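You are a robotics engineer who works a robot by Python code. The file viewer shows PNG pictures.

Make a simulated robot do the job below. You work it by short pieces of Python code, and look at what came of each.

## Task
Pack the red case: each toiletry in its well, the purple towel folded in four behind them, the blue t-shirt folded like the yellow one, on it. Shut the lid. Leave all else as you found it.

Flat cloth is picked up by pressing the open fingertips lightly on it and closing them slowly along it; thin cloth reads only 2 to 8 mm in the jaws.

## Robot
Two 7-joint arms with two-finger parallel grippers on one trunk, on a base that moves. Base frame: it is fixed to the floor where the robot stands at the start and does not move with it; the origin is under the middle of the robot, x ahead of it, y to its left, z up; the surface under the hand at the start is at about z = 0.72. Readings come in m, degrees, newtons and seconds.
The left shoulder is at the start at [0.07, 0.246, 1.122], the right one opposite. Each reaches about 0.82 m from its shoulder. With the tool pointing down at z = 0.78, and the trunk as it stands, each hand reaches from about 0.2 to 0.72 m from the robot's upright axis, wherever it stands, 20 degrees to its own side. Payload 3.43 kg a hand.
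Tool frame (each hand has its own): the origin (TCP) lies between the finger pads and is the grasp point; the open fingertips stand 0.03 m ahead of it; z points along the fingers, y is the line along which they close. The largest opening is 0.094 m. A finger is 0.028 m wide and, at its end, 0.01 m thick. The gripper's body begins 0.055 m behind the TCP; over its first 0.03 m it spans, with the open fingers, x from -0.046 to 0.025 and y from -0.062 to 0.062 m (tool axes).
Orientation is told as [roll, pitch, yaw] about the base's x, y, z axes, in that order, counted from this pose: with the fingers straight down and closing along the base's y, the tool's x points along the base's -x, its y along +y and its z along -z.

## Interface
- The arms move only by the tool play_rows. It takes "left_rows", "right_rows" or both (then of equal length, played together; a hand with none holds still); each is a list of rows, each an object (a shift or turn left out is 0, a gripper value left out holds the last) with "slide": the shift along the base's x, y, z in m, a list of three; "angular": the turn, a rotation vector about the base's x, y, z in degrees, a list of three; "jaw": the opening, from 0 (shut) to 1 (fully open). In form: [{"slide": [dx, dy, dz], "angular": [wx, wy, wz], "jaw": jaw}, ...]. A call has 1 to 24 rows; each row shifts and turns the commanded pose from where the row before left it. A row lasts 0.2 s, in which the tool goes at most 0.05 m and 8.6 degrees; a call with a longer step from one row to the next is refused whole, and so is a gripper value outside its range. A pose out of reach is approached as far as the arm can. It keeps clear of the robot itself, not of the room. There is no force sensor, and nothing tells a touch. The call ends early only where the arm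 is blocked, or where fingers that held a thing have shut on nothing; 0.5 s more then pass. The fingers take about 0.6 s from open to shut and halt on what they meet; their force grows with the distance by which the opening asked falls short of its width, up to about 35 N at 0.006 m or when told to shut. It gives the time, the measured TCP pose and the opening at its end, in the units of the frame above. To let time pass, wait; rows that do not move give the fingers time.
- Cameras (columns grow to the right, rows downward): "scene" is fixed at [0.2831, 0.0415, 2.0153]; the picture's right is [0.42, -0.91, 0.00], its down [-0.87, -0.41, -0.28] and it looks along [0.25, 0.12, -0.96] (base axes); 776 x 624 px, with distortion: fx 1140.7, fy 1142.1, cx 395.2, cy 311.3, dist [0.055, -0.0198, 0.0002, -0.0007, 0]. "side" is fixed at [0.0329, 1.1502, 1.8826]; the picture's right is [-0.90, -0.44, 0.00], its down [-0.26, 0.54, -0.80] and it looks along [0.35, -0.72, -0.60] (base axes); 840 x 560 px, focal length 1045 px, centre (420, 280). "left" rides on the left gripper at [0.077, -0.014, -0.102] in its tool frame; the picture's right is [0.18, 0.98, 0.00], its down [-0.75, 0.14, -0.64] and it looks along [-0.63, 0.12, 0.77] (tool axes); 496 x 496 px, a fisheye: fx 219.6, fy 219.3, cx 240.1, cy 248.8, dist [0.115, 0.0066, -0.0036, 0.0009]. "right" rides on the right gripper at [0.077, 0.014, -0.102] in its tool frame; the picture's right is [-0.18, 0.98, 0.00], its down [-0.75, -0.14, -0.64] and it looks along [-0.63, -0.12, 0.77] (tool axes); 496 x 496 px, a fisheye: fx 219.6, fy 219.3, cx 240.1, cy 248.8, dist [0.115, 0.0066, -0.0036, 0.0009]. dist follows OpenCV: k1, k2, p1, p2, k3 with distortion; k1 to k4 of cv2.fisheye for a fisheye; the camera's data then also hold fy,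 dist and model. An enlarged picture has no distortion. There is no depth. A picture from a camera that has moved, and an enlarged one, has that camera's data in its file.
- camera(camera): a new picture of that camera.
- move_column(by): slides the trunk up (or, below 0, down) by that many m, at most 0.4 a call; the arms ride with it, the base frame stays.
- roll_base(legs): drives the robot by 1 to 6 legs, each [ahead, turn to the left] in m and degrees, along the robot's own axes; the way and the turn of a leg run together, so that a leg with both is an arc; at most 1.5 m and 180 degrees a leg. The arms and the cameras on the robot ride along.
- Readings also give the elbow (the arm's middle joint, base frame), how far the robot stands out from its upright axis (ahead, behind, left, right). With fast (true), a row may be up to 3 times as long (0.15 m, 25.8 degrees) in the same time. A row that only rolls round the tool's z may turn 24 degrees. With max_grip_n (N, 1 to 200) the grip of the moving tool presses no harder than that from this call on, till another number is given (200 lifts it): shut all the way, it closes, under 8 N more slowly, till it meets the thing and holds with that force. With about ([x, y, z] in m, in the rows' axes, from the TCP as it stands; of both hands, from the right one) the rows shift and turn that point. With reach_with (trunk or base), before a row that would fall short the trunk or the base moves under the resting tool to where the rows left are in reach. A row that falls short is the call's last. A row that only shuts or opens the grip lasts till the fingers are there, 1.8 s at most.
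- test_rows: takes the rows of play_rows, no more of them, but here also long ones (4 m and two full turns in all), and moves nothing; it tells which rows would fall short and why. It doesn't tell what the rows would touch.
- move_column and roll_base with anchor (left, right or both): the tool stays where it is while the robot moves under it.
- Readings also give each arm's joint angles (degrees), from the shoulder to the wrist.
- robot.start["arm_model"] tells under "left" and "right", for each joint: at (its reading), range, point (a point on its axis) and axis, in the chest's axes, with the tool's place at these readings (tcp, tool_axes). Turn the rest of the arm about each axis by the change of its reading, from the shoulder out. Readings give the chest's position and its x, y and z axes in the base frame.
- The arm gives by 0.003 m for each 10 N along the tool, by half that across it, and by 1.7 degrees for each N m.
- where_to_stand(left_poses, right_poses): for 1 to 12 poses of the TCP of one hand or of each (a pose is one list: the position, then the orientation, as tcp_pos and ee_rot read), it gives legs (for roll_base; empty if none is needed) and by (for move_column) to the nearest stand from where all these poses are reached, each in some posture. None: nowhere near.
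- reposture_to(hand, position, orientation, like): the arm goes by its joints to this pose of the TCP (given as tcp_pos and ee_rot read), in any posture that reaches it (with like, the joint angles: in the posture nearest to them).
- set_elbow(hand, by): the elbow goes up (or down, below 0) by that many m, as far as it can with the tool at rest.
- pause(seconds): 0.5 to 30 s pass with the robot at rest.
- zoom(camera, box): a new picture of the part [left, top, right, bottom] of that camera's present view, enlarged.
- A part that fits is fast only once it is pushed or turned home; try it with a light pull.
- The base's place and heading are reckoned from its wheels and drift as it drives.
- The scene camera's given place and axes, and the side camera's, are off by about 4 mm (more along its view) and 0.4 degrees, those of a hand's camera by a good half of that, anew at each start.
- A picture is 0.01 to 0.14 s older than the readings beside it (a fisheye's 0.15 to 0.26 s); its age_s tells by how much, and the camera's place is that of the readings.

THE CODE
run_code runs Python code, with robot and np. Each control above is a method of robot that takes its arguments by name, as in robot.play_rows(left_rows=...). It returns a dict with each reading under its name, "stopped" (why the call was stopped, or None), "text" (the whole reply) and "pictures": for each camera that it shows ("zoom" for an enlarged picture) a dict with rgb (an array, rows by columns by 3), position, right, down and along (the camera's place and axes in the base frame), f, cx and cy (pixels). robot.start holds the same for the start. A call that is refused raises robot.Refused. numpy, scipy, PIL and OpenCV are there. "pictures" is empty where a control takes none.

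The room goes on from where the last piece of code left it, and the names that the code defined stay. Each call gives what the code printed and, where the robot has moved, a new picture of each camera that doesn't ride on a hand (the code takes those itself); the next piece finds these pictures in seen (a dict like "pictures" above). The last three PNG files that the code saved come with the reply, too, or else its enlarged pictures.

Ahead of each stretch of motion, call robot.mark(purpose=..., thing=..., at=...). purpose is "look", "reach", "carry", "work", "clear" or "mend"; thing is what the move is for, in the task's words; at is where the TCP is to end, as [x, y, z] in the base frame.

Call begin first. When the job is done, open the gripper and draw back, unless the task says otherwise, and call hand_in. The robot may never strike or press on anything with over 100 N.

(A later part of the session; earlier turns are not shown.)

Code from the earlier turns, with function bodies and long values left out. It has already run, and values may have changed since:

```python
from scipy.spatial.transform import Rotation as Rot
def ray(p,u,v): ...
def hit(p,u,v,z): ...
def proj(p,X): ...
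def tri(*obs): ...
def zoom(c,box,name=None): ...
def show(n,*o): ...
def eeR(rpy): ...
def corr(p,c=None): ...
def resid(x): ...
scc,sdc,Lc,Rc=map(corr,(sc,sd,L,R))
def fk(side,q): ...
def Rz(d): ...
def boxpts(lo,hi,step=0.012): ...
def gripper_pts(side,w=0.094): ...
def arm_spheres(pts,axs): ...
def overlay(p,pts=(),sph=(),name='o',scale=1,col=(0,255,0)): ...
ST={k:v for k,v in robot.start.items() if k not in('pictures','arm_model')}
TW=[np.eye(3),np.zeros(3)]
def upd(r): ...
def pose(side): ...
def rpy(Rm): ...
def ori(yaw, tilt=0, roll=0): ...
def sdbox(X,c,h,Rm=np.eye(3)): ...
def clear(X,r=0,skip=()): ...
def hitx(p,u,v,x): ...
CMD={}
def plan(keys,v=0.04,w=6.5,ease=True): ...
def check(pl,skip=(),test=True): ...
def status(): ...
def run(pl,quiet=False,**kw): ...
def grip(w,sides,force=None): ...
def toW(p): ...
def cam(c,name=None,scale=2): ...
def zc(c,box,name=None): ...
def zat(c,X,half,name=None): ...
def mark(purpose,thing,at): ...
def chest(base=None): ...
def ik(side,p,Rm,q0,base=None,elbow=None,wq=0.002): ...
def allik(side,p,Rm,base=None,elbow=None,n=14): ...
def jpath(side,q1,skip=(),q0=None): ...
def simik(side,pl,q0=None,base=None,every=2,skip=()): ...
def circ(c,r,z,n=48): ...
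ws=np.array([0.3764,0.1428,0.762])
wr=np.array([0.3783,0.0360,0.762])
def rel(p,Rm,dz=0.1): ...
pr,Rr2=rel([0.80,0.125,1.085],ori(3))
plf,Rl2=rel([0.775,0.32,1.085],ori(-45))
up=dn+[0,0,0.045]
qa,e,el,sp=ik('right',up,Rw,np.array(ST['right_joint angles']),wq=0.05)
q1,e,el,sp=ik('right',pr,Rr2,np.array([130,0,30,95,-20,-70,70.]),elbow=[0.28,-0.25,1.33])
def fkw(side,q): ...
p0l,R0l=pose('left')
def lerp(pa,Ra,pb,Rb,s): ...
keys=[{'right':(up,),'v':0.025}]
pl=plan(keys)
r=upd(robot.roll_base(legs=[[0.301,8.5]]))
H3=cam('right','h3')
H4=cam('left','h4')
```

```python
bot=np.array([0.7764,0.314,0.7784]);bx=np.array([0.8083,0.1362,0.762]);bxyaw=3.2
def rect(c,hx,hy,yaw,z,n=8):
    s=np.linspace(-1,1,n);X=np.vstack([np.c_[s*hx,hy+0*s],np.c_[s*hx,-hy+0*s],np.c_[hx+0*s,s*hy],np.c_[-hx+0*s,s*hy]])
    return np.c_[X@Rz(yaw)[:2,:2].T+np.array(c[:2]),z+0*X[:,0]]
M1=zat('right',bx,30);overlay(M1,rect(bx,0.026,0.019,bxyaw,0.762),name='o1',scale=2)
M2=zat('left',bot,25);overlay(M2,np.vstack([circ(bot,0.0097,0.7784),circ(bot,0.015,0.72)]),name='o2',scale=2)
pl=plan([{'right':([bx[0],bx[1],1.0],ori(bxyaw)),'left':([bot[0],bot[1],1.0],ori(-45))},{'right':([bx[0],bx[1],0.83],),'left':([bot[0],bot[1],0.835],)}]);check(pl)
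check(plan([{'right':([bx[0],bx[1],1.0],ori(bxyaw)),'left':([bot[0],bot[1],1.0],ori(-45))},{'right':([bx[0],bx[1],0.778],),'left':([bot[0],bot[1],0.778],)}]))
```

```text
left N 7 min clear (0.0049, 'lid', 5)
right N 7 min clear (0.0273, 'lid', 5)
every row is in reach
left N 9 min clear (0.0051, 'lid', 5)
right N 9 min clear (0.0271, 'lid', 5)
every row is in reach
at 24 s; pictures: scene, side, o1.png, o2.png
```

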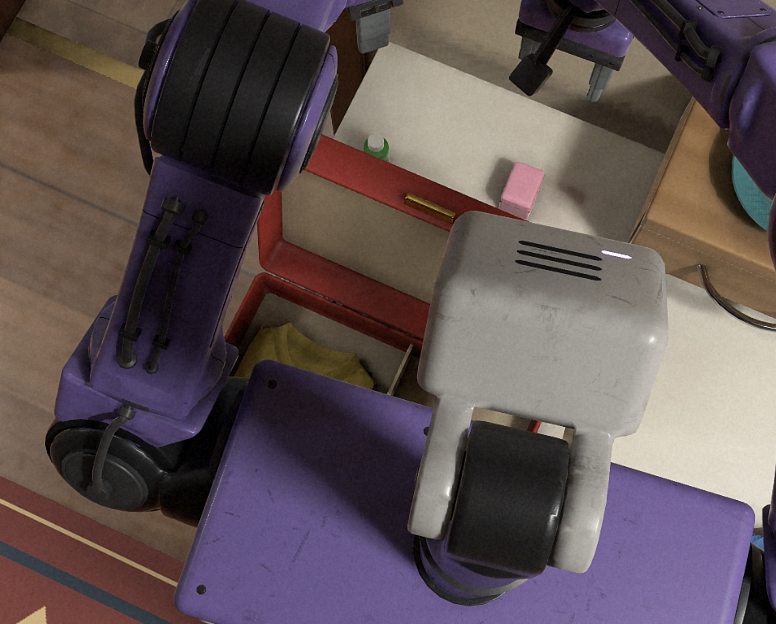

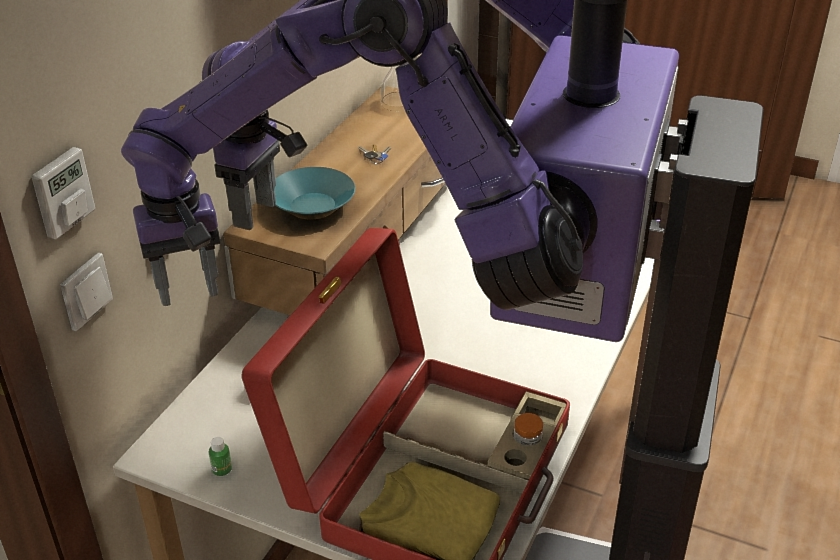

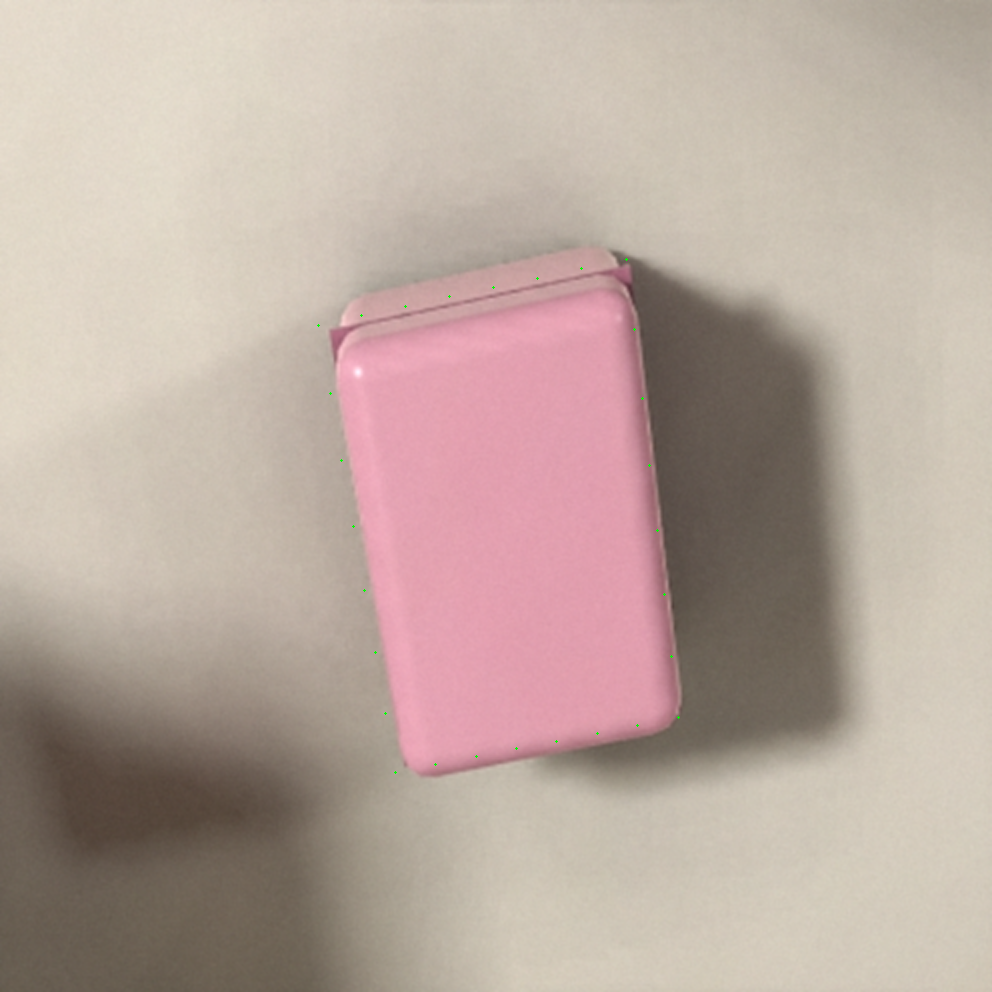

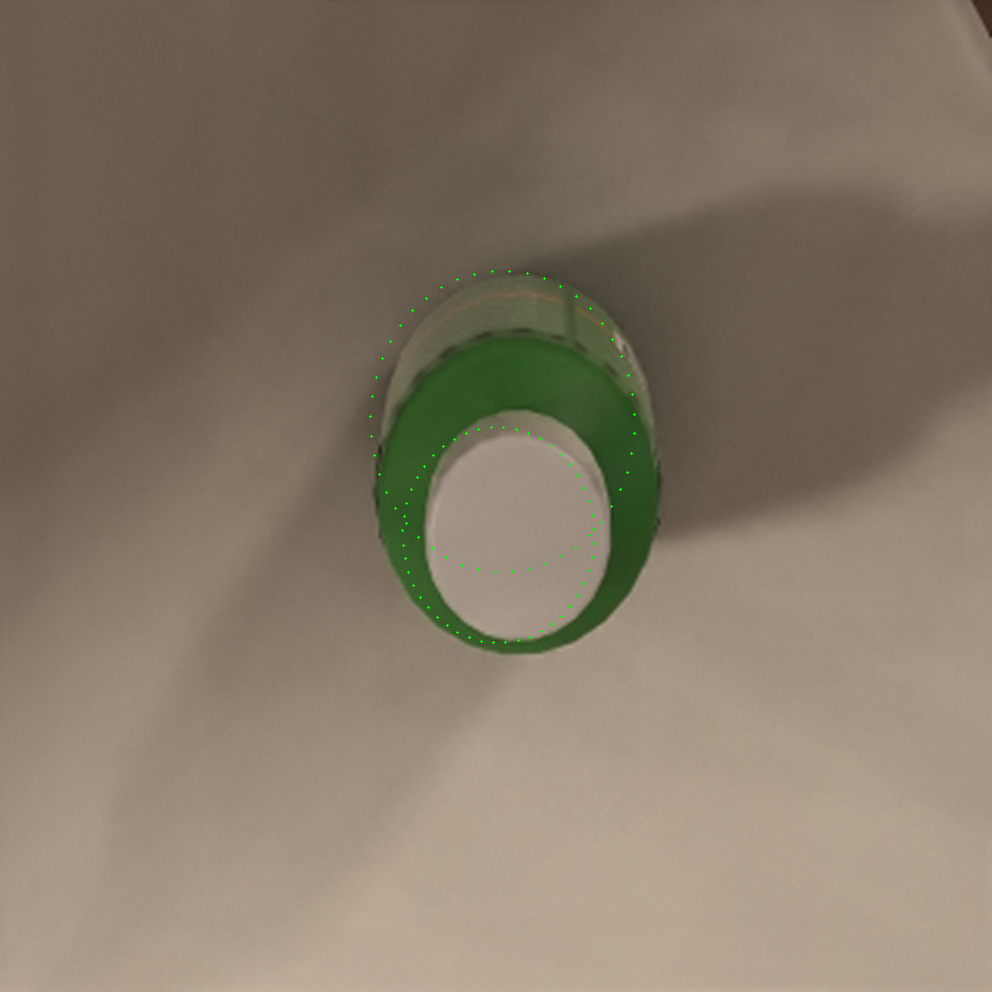

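```python
def armclear(skip=()):
    c,Rc_=chest()
    for s in('left','right'):
        t,R_,pts,ax=fk(s,ST[s+'_joint angles']);sp=arm_spheres(pts,ax);print(s,'arm clear',clear(sp[:,:3]@Rc_.T+c,sp[:,3],skip=skip))
botc=hit(M2,518/2,537/2,0.7784);bxc=bx+[0.0016,0.0009,0];print(botc)
pl=plan([{'right':([bxc[0],bxc[1],1.0],ori(bxyaw)),'left':([botc[0]+0.003,botc[1]+0.003,1.0],ori(-65))},{'right':([bxc[0],bxc[1],0.835],),'left':([botc[0],botc[1],0.835],)}],v=0.035);check(pl)
run(pl);armclear()
M1=zat('right',bxc,70);overlay(M1,np.vstack([rect(bxc,0.026,0.0185,bxyaw,0.762),rect(bxc,0.026,0.0185,bxyaw,0.7486)]),name='o1',scale=2)
M2=zat('left',botc-[0,0,0.025],60);overlay(M2,np.vstack([circ(botc,0.0095,0.7784),circ(botc,0.015,0.72)]),name='o2',scale=2)
```

```text
[0.7776 0.3157 0.7784]
left N 9 min clear (0.0409, 'lid', 7)
right N 9 min clear (0.0286, 'lid', 7)
every row is in reach
left err [-0.0021 -0.0004  0.001 ] ang 0.3 w 0.0498
right err [-0.0015 -0.0006  0.0008] ang 0.1 w 0.0547
left [0.7755 0.3153 0.836 ] [  0.2   0.2 -65.1] w 0.0498 elbow [0.609, 0.277, 1.315] q [114.6, -8.2, -2.8, 89.6, 20.9, -29.4, -72.3]
right [0.8084 0.1365 0.8358] [0.  0.  3.3] w 0.0547 elbow [0.665, -0.078, 1.241] q [99.1, -15.8, 31.2, 61.9, -26.9, -53.9, 71.6]
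t 26.2 base [0.3042, 0.0206, 8.7] chest [0.3013, 0.0208, 1.2228]
left arm clear (0.0467, 'lid')
right arm clear (0.0793, 'lid')
at 26 s; pictures: scene, side, o1.png, o2.png
```

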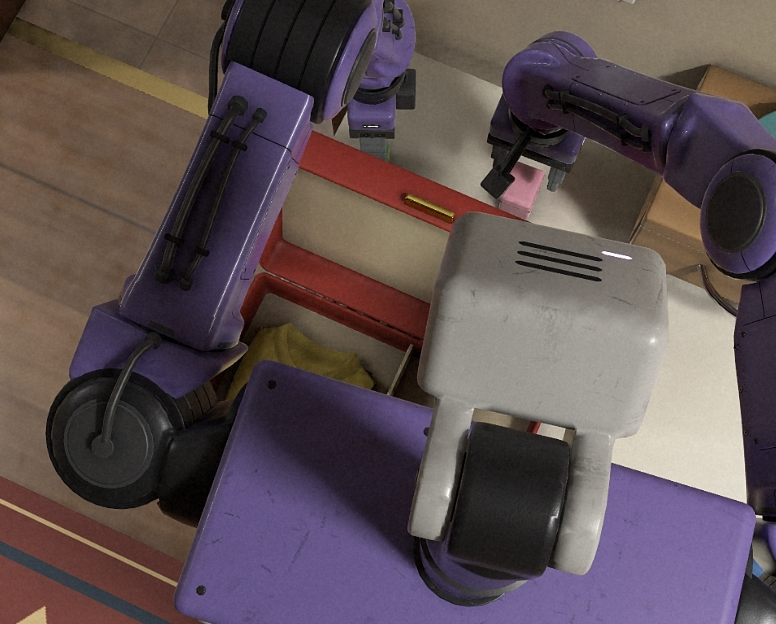

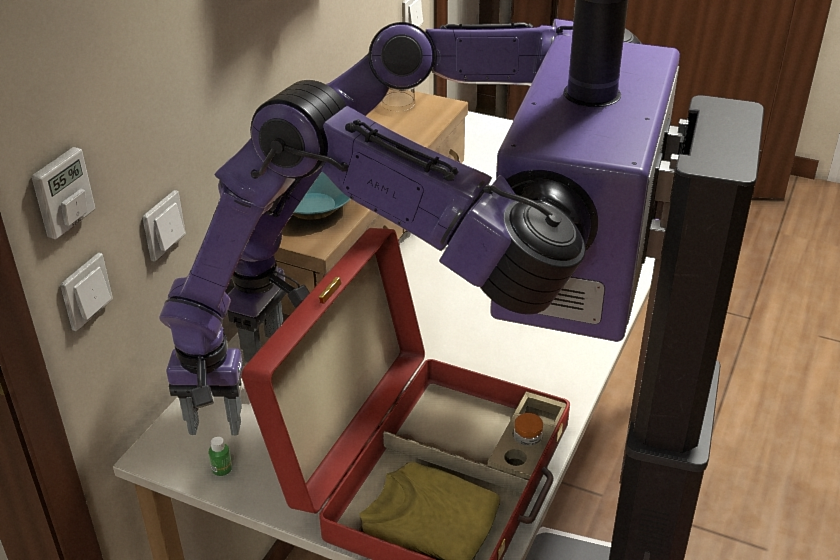

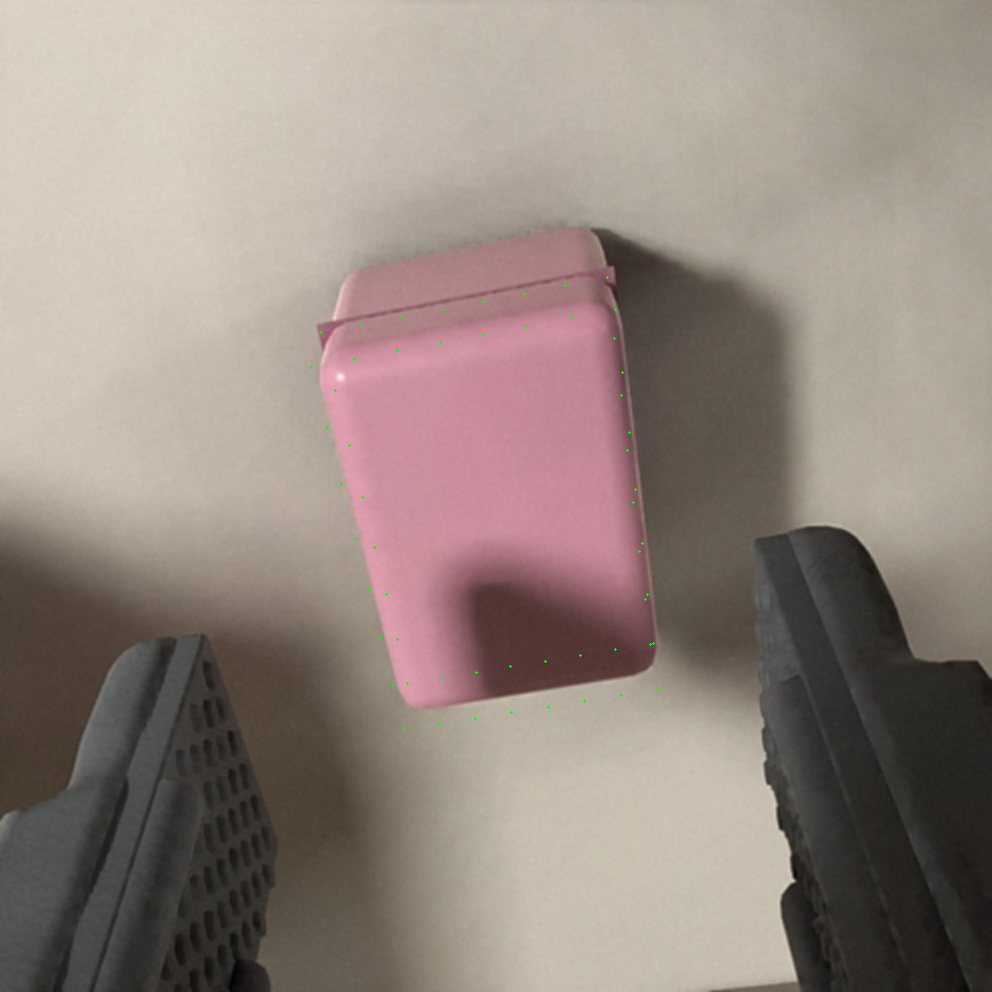

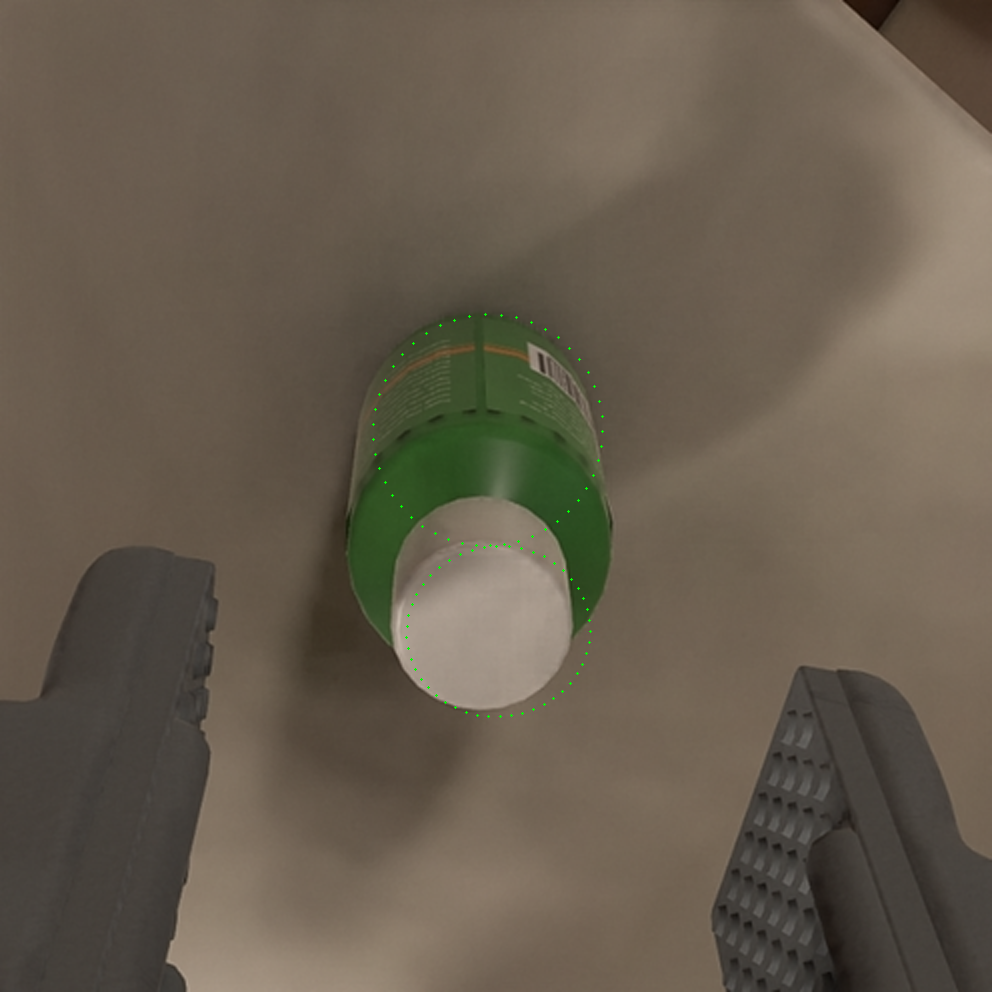

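```python
botc=hit(M2,481/2,625/2,0.7784);bxc=bxc+[-0.0013,0.0003,0];print(botc)
eL=pose('left')[0]-CMD['left'][0];eR=pose('right')[0]-CMD['right'][0]
gl=np.array([botc[0],botc[1],0.778]);gr=np.array([bxc[0],bxc[1],0.778])
run(plan([{'right':(gr-eR,),'left':(gl-eL,)}],v=0.016));armclear()
grip(0,['left','right'],force=12)
M1=zat('right',bxc-[0,0,0.01],90);overlay(M1,np.vstack([rect(bxc,0.026,0.0185,bxyaw,0.7205),rect(bxc,0.026,0.0185,bxyaw,0.7486)]),name='o1',scale=2)
M2=zat('left',botc-[0,0,0.025],80);overlay(M2,np.vstack([circ(botc,0.0095,0.7784),circ(botc,0.015,0.72)]),name='o2',scale=2);status()
```

```text
[0.7757 0.3155 0.7784]
left err [-0.0013 -0.0004  0.0003] ang 0.3 w 0.0498
right err [-0.0015 -0.0007  0.0005] ang 0.14 w 0.0547
left [0.7765 0.3155 0.7773] [  0.2   0.2 -65.1] w 0.0498 elbow [0.621, 0.282, 1.263] q [104.2, -7.7, -3.5, 81.4, 19.7, -26.7, -72.3]
right [0.8086 0.1373 0.7777] [-0.1  0.   3.3] w 0.0547 elbow [0.661, -0.074, 1.183] q [87.3, -16.7, 31.0, 51.0, -32.2, -54.3, 70.9]
t 27.6 base [0.3042, 0.0206, 8.7] chest [0.3013, 0.0211, 1.2216]
left arm clear (0.0314, 'lid')
right arm clear (0.0528, 'lid')
grip None [0.0286, 0.0374]
left [0.7765 0.3153 0.778 ] [  0.2   0.1 -65.1] w 0.0286 elbow [0.621, 0.282, 1.264] q [104.3, -7.7, -3.4, 81.5, 19.6, -26.8, -72.3]
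right [0.8083 0.1373 0.7783] [-0.1  0.   3.3] w 0.0374 elbow [0.661, -0.074, 1.184] q [87.4, -16.7, 31.0, 51.2, -32.1, -54.3, 71.0]
t 29.5 base [0.3042, 0.0206, 8.7] chest [0.3012, 0.0208, 1.2216]
at 30 s; pictures: scene, side, o1.png, o2.png
```

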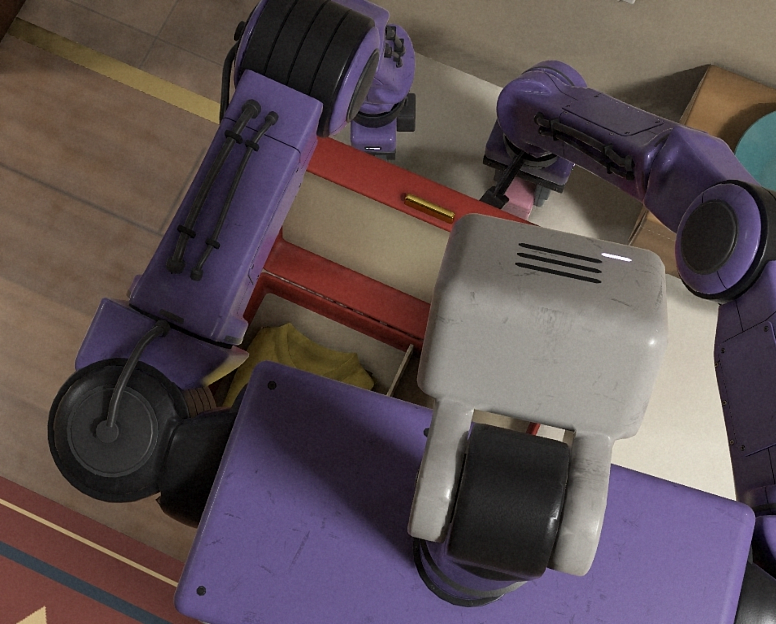

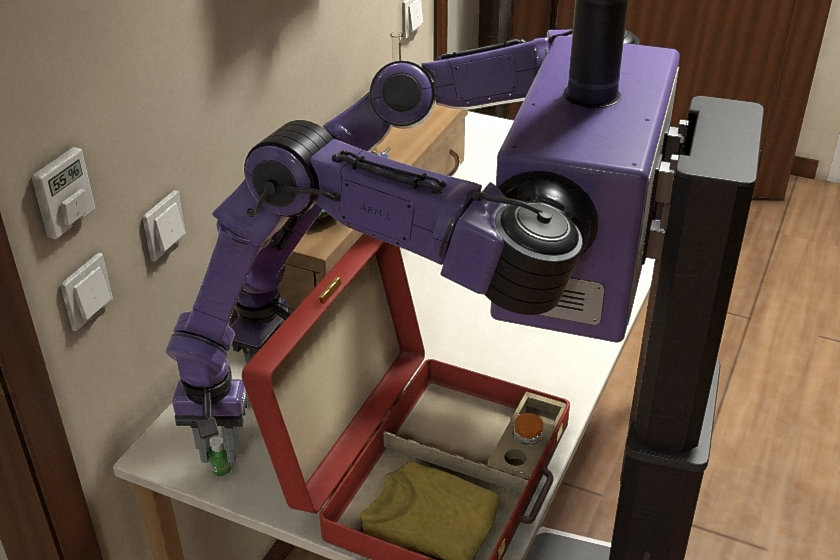

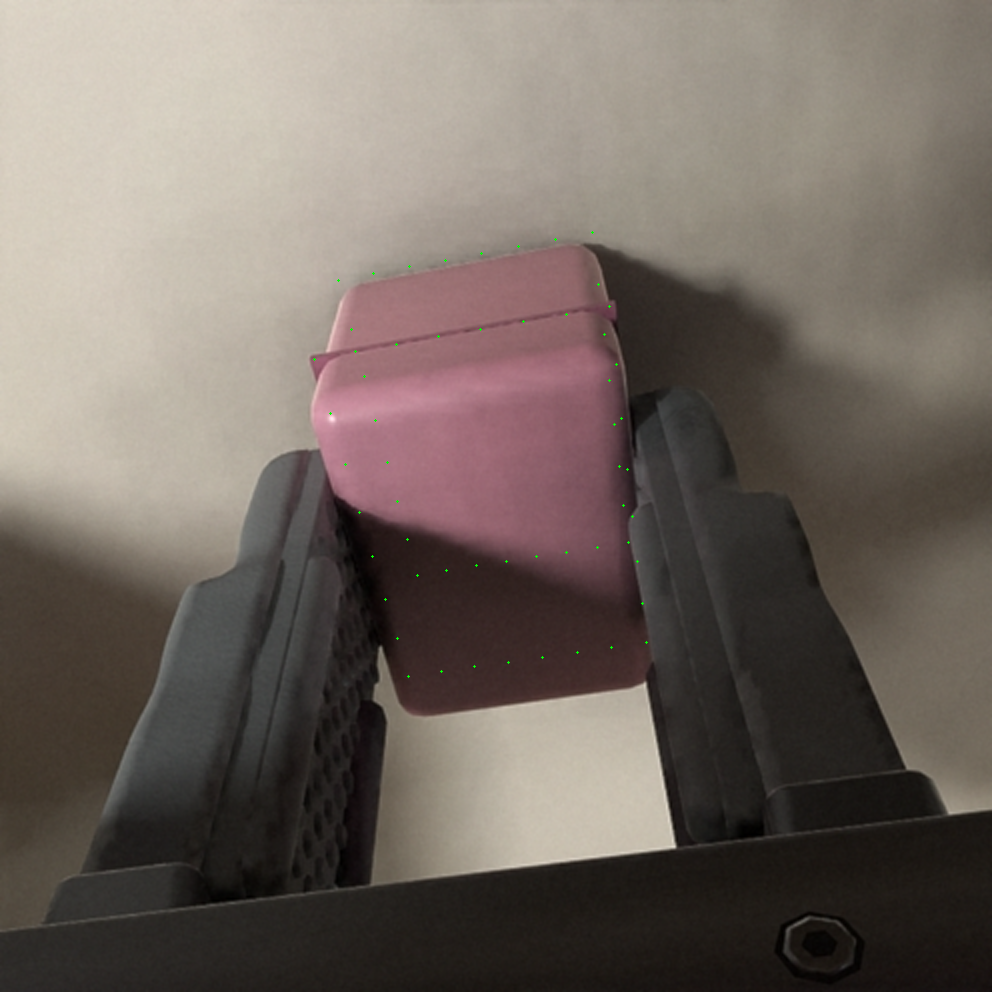

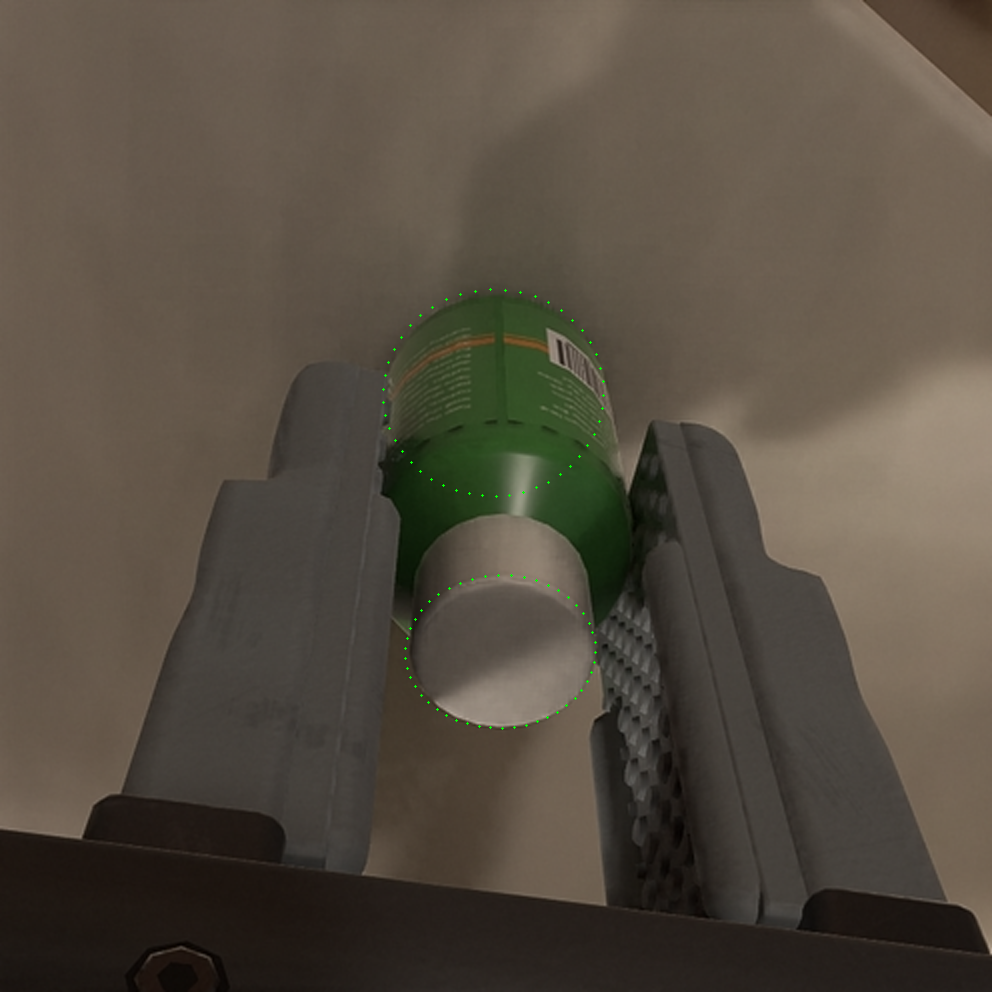

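```python
p,Rm=pose('left');obl=Rm.T@(np.array([botc[0],botc[1],0.7205])-p)+np.array([0,0.0003,0])
p,Rm=pose('right');obr=Rm.T@(np.array([bxc[0],bxc[1],0.7205])-p);print(obl,obr)
mark('carry','green bottle and soap box',wr+[0,0,0.04])
pl=plan([{'right':(gr-eR+[0,0,0.04],),'left':(gl-eL+[0,0,0.04],),'v':0.025},{'right':([gr[0]+0.002,gr[1],1.0],),'left':([gl[0]+0.003,gl[1]+0.002,1.0],)},{'right':([gr[0],gr[1]-0.01,1.105],),'left':([gl[0],gl[1]+0.005,1.105],)}]);check(pl)
if run(pl):
    M1=cam('right','h3');M2=cam('left','h4')
```

```text
[ 0.0004 -0.0006  0.0575] [-0.0003  0.0002  0.0578]
left N 10 min clear (0.027, 'table', 0)
right N 10 min clear (0.0272, 'table', 0)
every row is in reach
left err [-0.0017 -0.0002  0.0008] ang 0.22 w 0.0286
right err [-0.001  -0.0003  0.001 ] ang 0.1 w 0.0374
left [0.774  0.3203 1.1058] [  0.2   0.1 -65. ] w 0.0286 elbow [0.489, 0.261, 1.467] q [153.9, -7.6, -1.8, 99.8, 26.3, -63.6, -60.2]
right [0.8076 0.1271 1.106 ] [0.  0.  3.3] w 0.0374 elbow [0.632, -0.143, 1.394] q [130.5, -2.4, 47.8, 76.1, -12.3, -81.7, 80.2]
t 32.1 base [0.3042, 0.0206, 8.7] chest [0.3019, 0.0211, 1.2218]
at 32 s; pictures: scene, side, h3.png, h4.png
```

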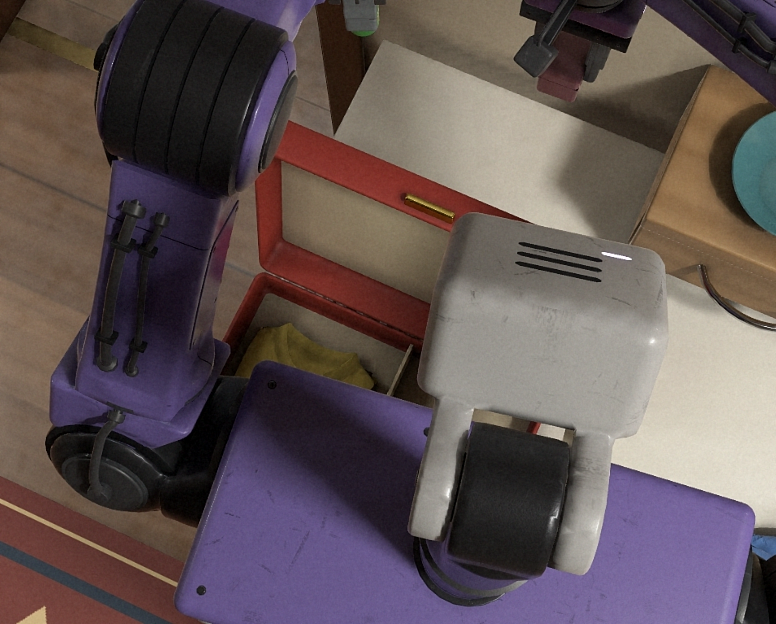

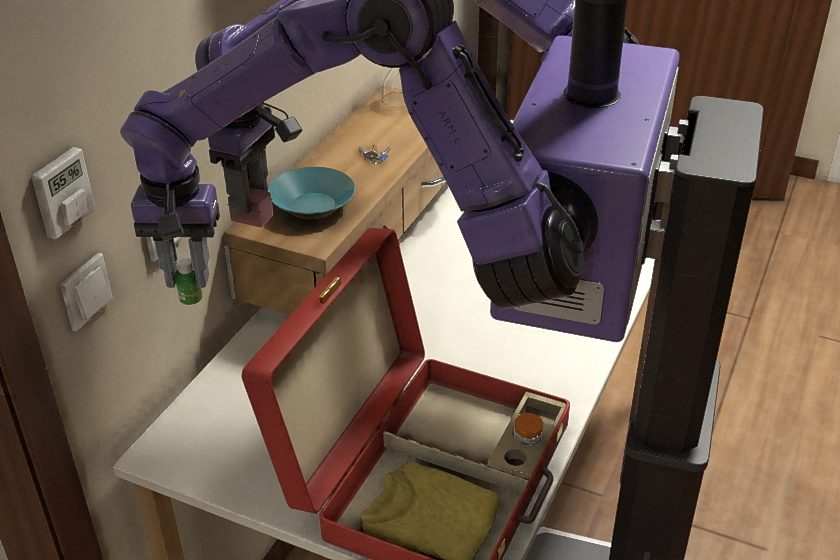

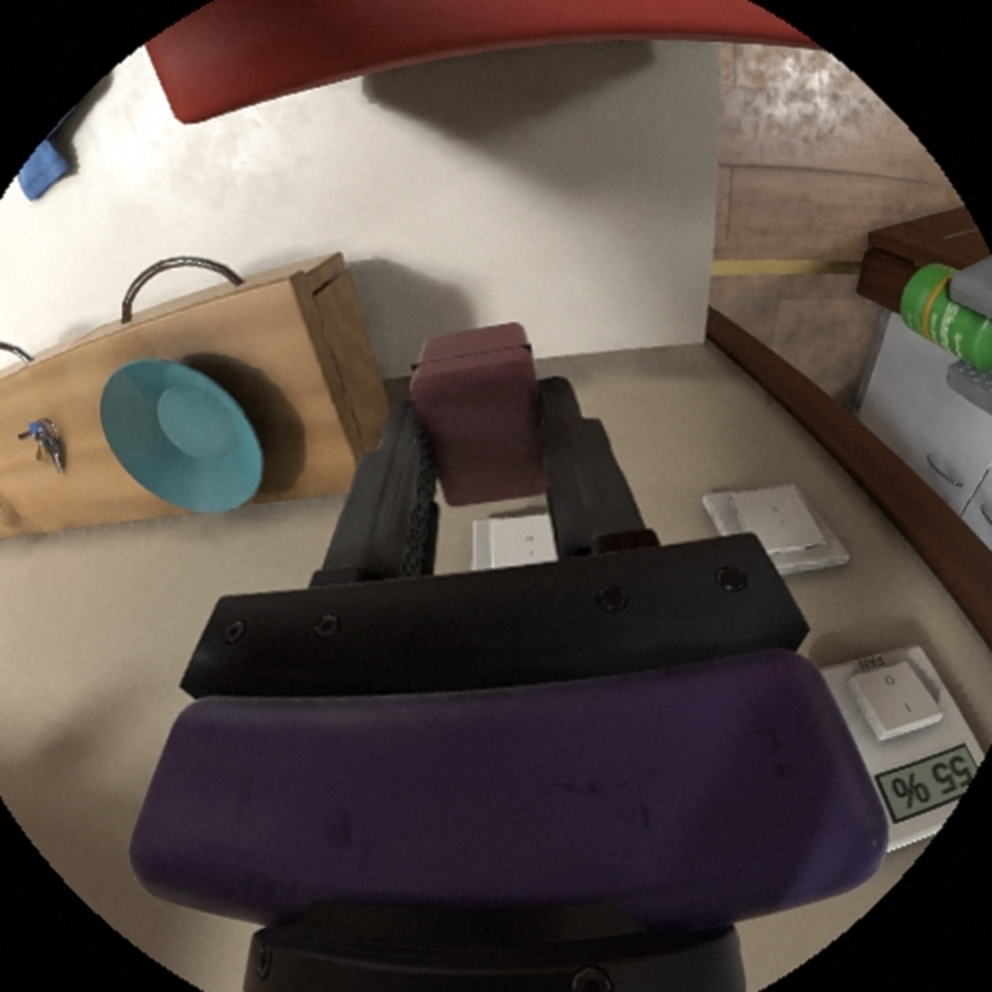

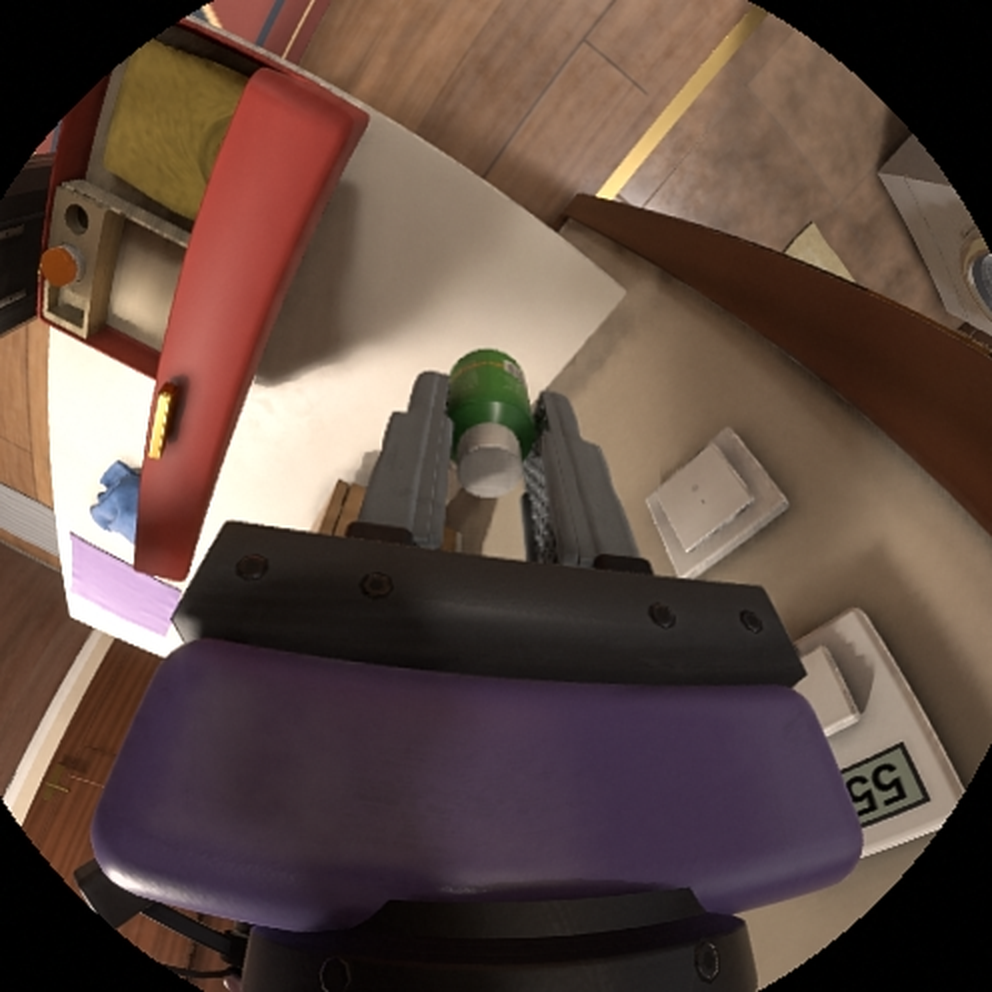

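```python
mark('carry','green bottle and soap box',wr+[0,0,0.04])
r=upd(robot.roll_base(legs=[[-0.305,-8.7]]));print(r['stopped']);CMD.clear();status()
M1=zat('right',[0.378,0.09,0.762],55)
M2=zat('left',[0.378,0.09,0.762],55)
W_=np.vstack([circ(ws,0.0163,0.762),rect(wr,0.0274,0.0205,0.8,0.762)])
overlay(M1,W_,name='o1',scale=2);overlay(M2,W_,name='o2',scale=2)
```

```text
None
left [0.5057 0.2224 1.1066] [  0.    0.  -73.6] w 0.0286 elbow [0.218, 0.208, 1.466] q [153.6, -7.4, -1.8, 99.4, 26.4, -64.0, -60.1]
right [0.5094 0.0263 1.1065] [-0.1  0.  -5.2] w 0.0374 elbow [0.298, -0.214, 1.394] q [130.5, -2.5, 47.8, 76.0, -12.3, -81.7, 80.2]
t 34.6 base [-0.0055, -0.0016, 0.0] chest [-0.0067, -0.0036, 1.2219]
at 35 s; pictures: scene, side, o1.png, o2.png
```

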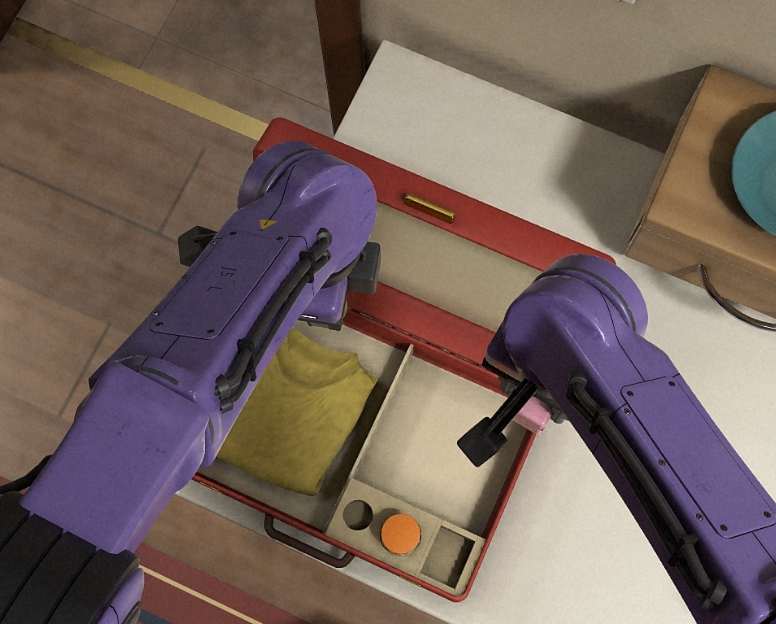

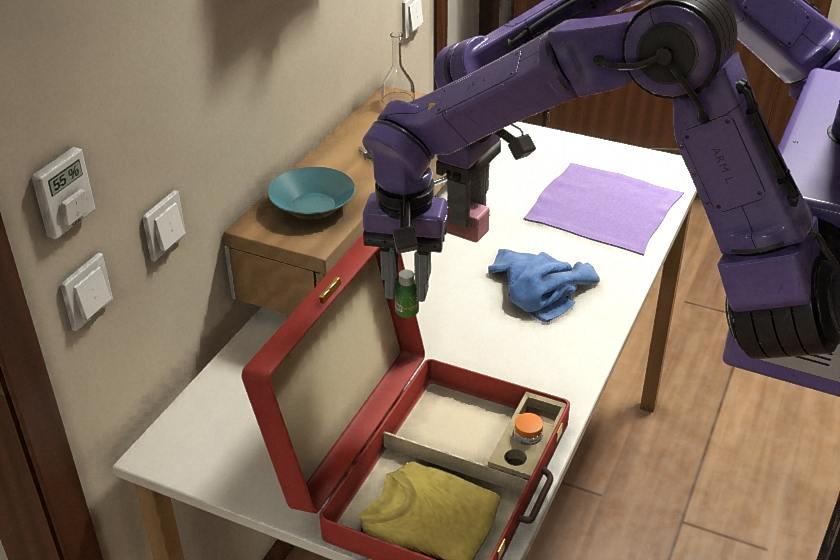

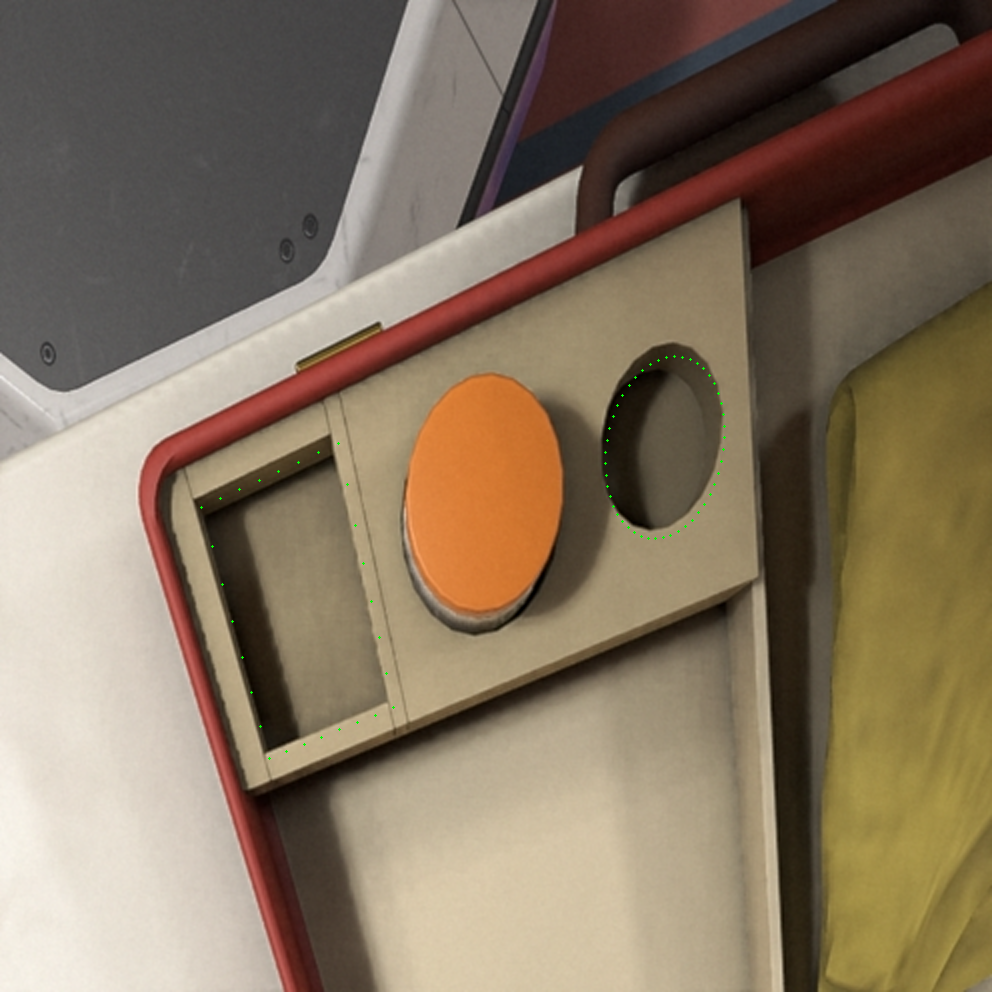

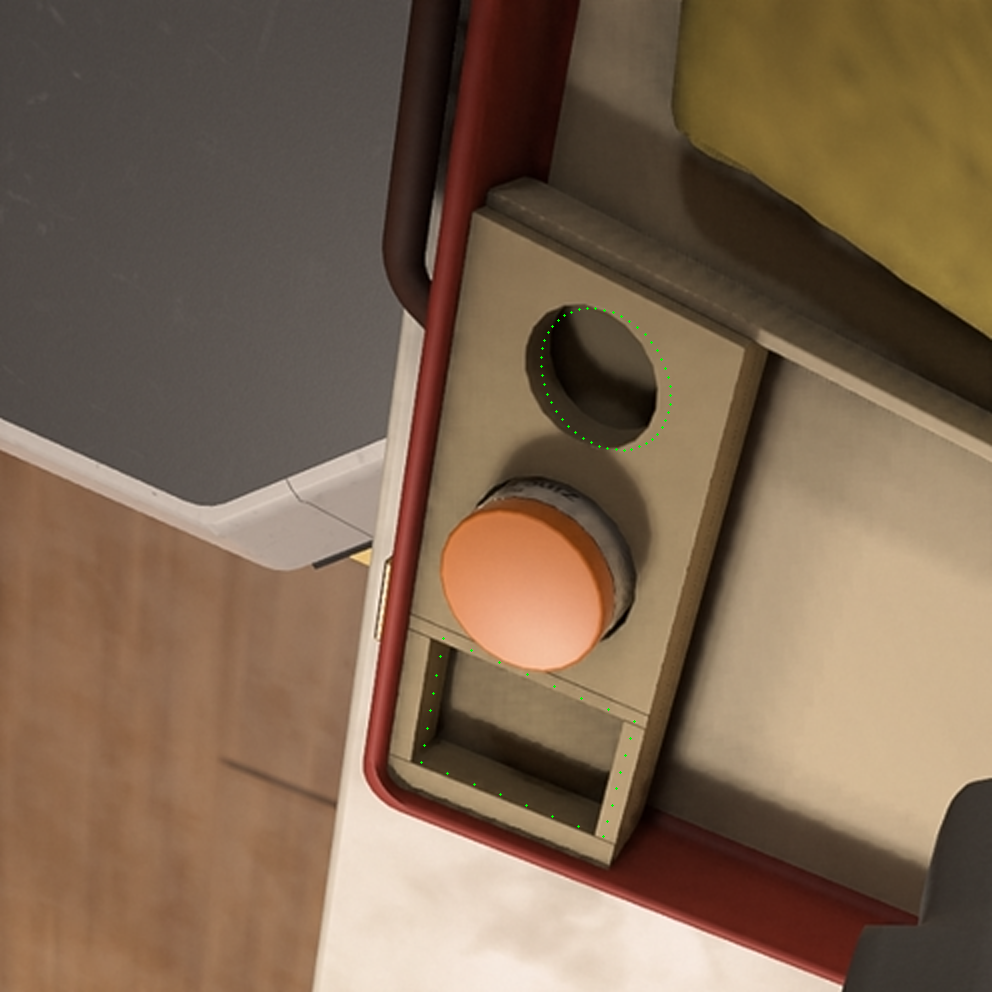

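```python
TW[1]=np.array([0.0025,0.0007,0]);CMD.clear()
Rb=ori(0.8);hovr=wr+[0,0,0.010]-Rb@obr
mark('carry','soap box',hovr-[0,0,0.027])
pl=plan([{'right':([0.40,0.025,0.90],Rb),'left':([0.43,0.265,0.97],ori(-82))},{'right':(hovr,Rb),'left':([0.41,0.265,0.93],ori(-88)),'v':0.022}]);check(pl)
run(pl)
def boxview():
    p,Rm=pose('right');b=p+Rm@obr;yw=rpy(Rm)[2];print(b)
    K1=zat('right',wr+[0,0,0.01],75)
    overlay(K1,np.vstack([rect(wr,0.0274,0.0205,0.8,0.762,14),rect(b,0.026,0.0185,yw,b[2]+0.028)]),name='o1',scale=2)
    K2=zat('scene',wr,55)
    overlay(K2,np.vstack([rect(wr,0.0274,0.0205,0.8,0.762),rect(b,0.026,0.0185,yw,b[2]+0.028)]),name='o2',scale=1)
    K3=zat('side',wr+[0,0,0.02],40)
    overlay(K3,np.vstack([rect(wr,0.0274,0.0205,0.8,0.762),rect(b,0.026,0.0185,yw,b[2]+0.028)]),name='o3',scale=1)
    return K1
K1=boxview()
```

```text
left N 11 min clear (0.1231, 'lid', 0)
right N 11 min clear (0.0298, 'case', 11)
every row is in reach
left err [ 0.0009  0.0002 -0.0005] ang 0.3 w 0.0286
right err [ 0.0016  0.0006 -0.001 ] ang 0.22 w 0.0374
left [0.4109 0.2652 0.9295] [ -0.2  -0.2 -87.9] w 0.0286 elbow [0.271, 0.251, 1.425] q [140.5, 1.1, -3.0, 121.1, 9.3, -22.6, -88.8]
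right [0.3796 0.0364 0.8288] [0.  0.2 0.7] w 0.0374 elbow [0.333, -0.157, 1.291] q [109.6, -15.0, 36.1, 94.5, -51.7, -38.8, 93.5]
t 37.4 base [-0.0055, -0.0016, 0.0] chest [-0.0051, -0.0033, 1.221]
[0.3797 0.0366 0.771 ]
at 37 s; pictures: scene, side, o1.png, o2.png, o3.png
```

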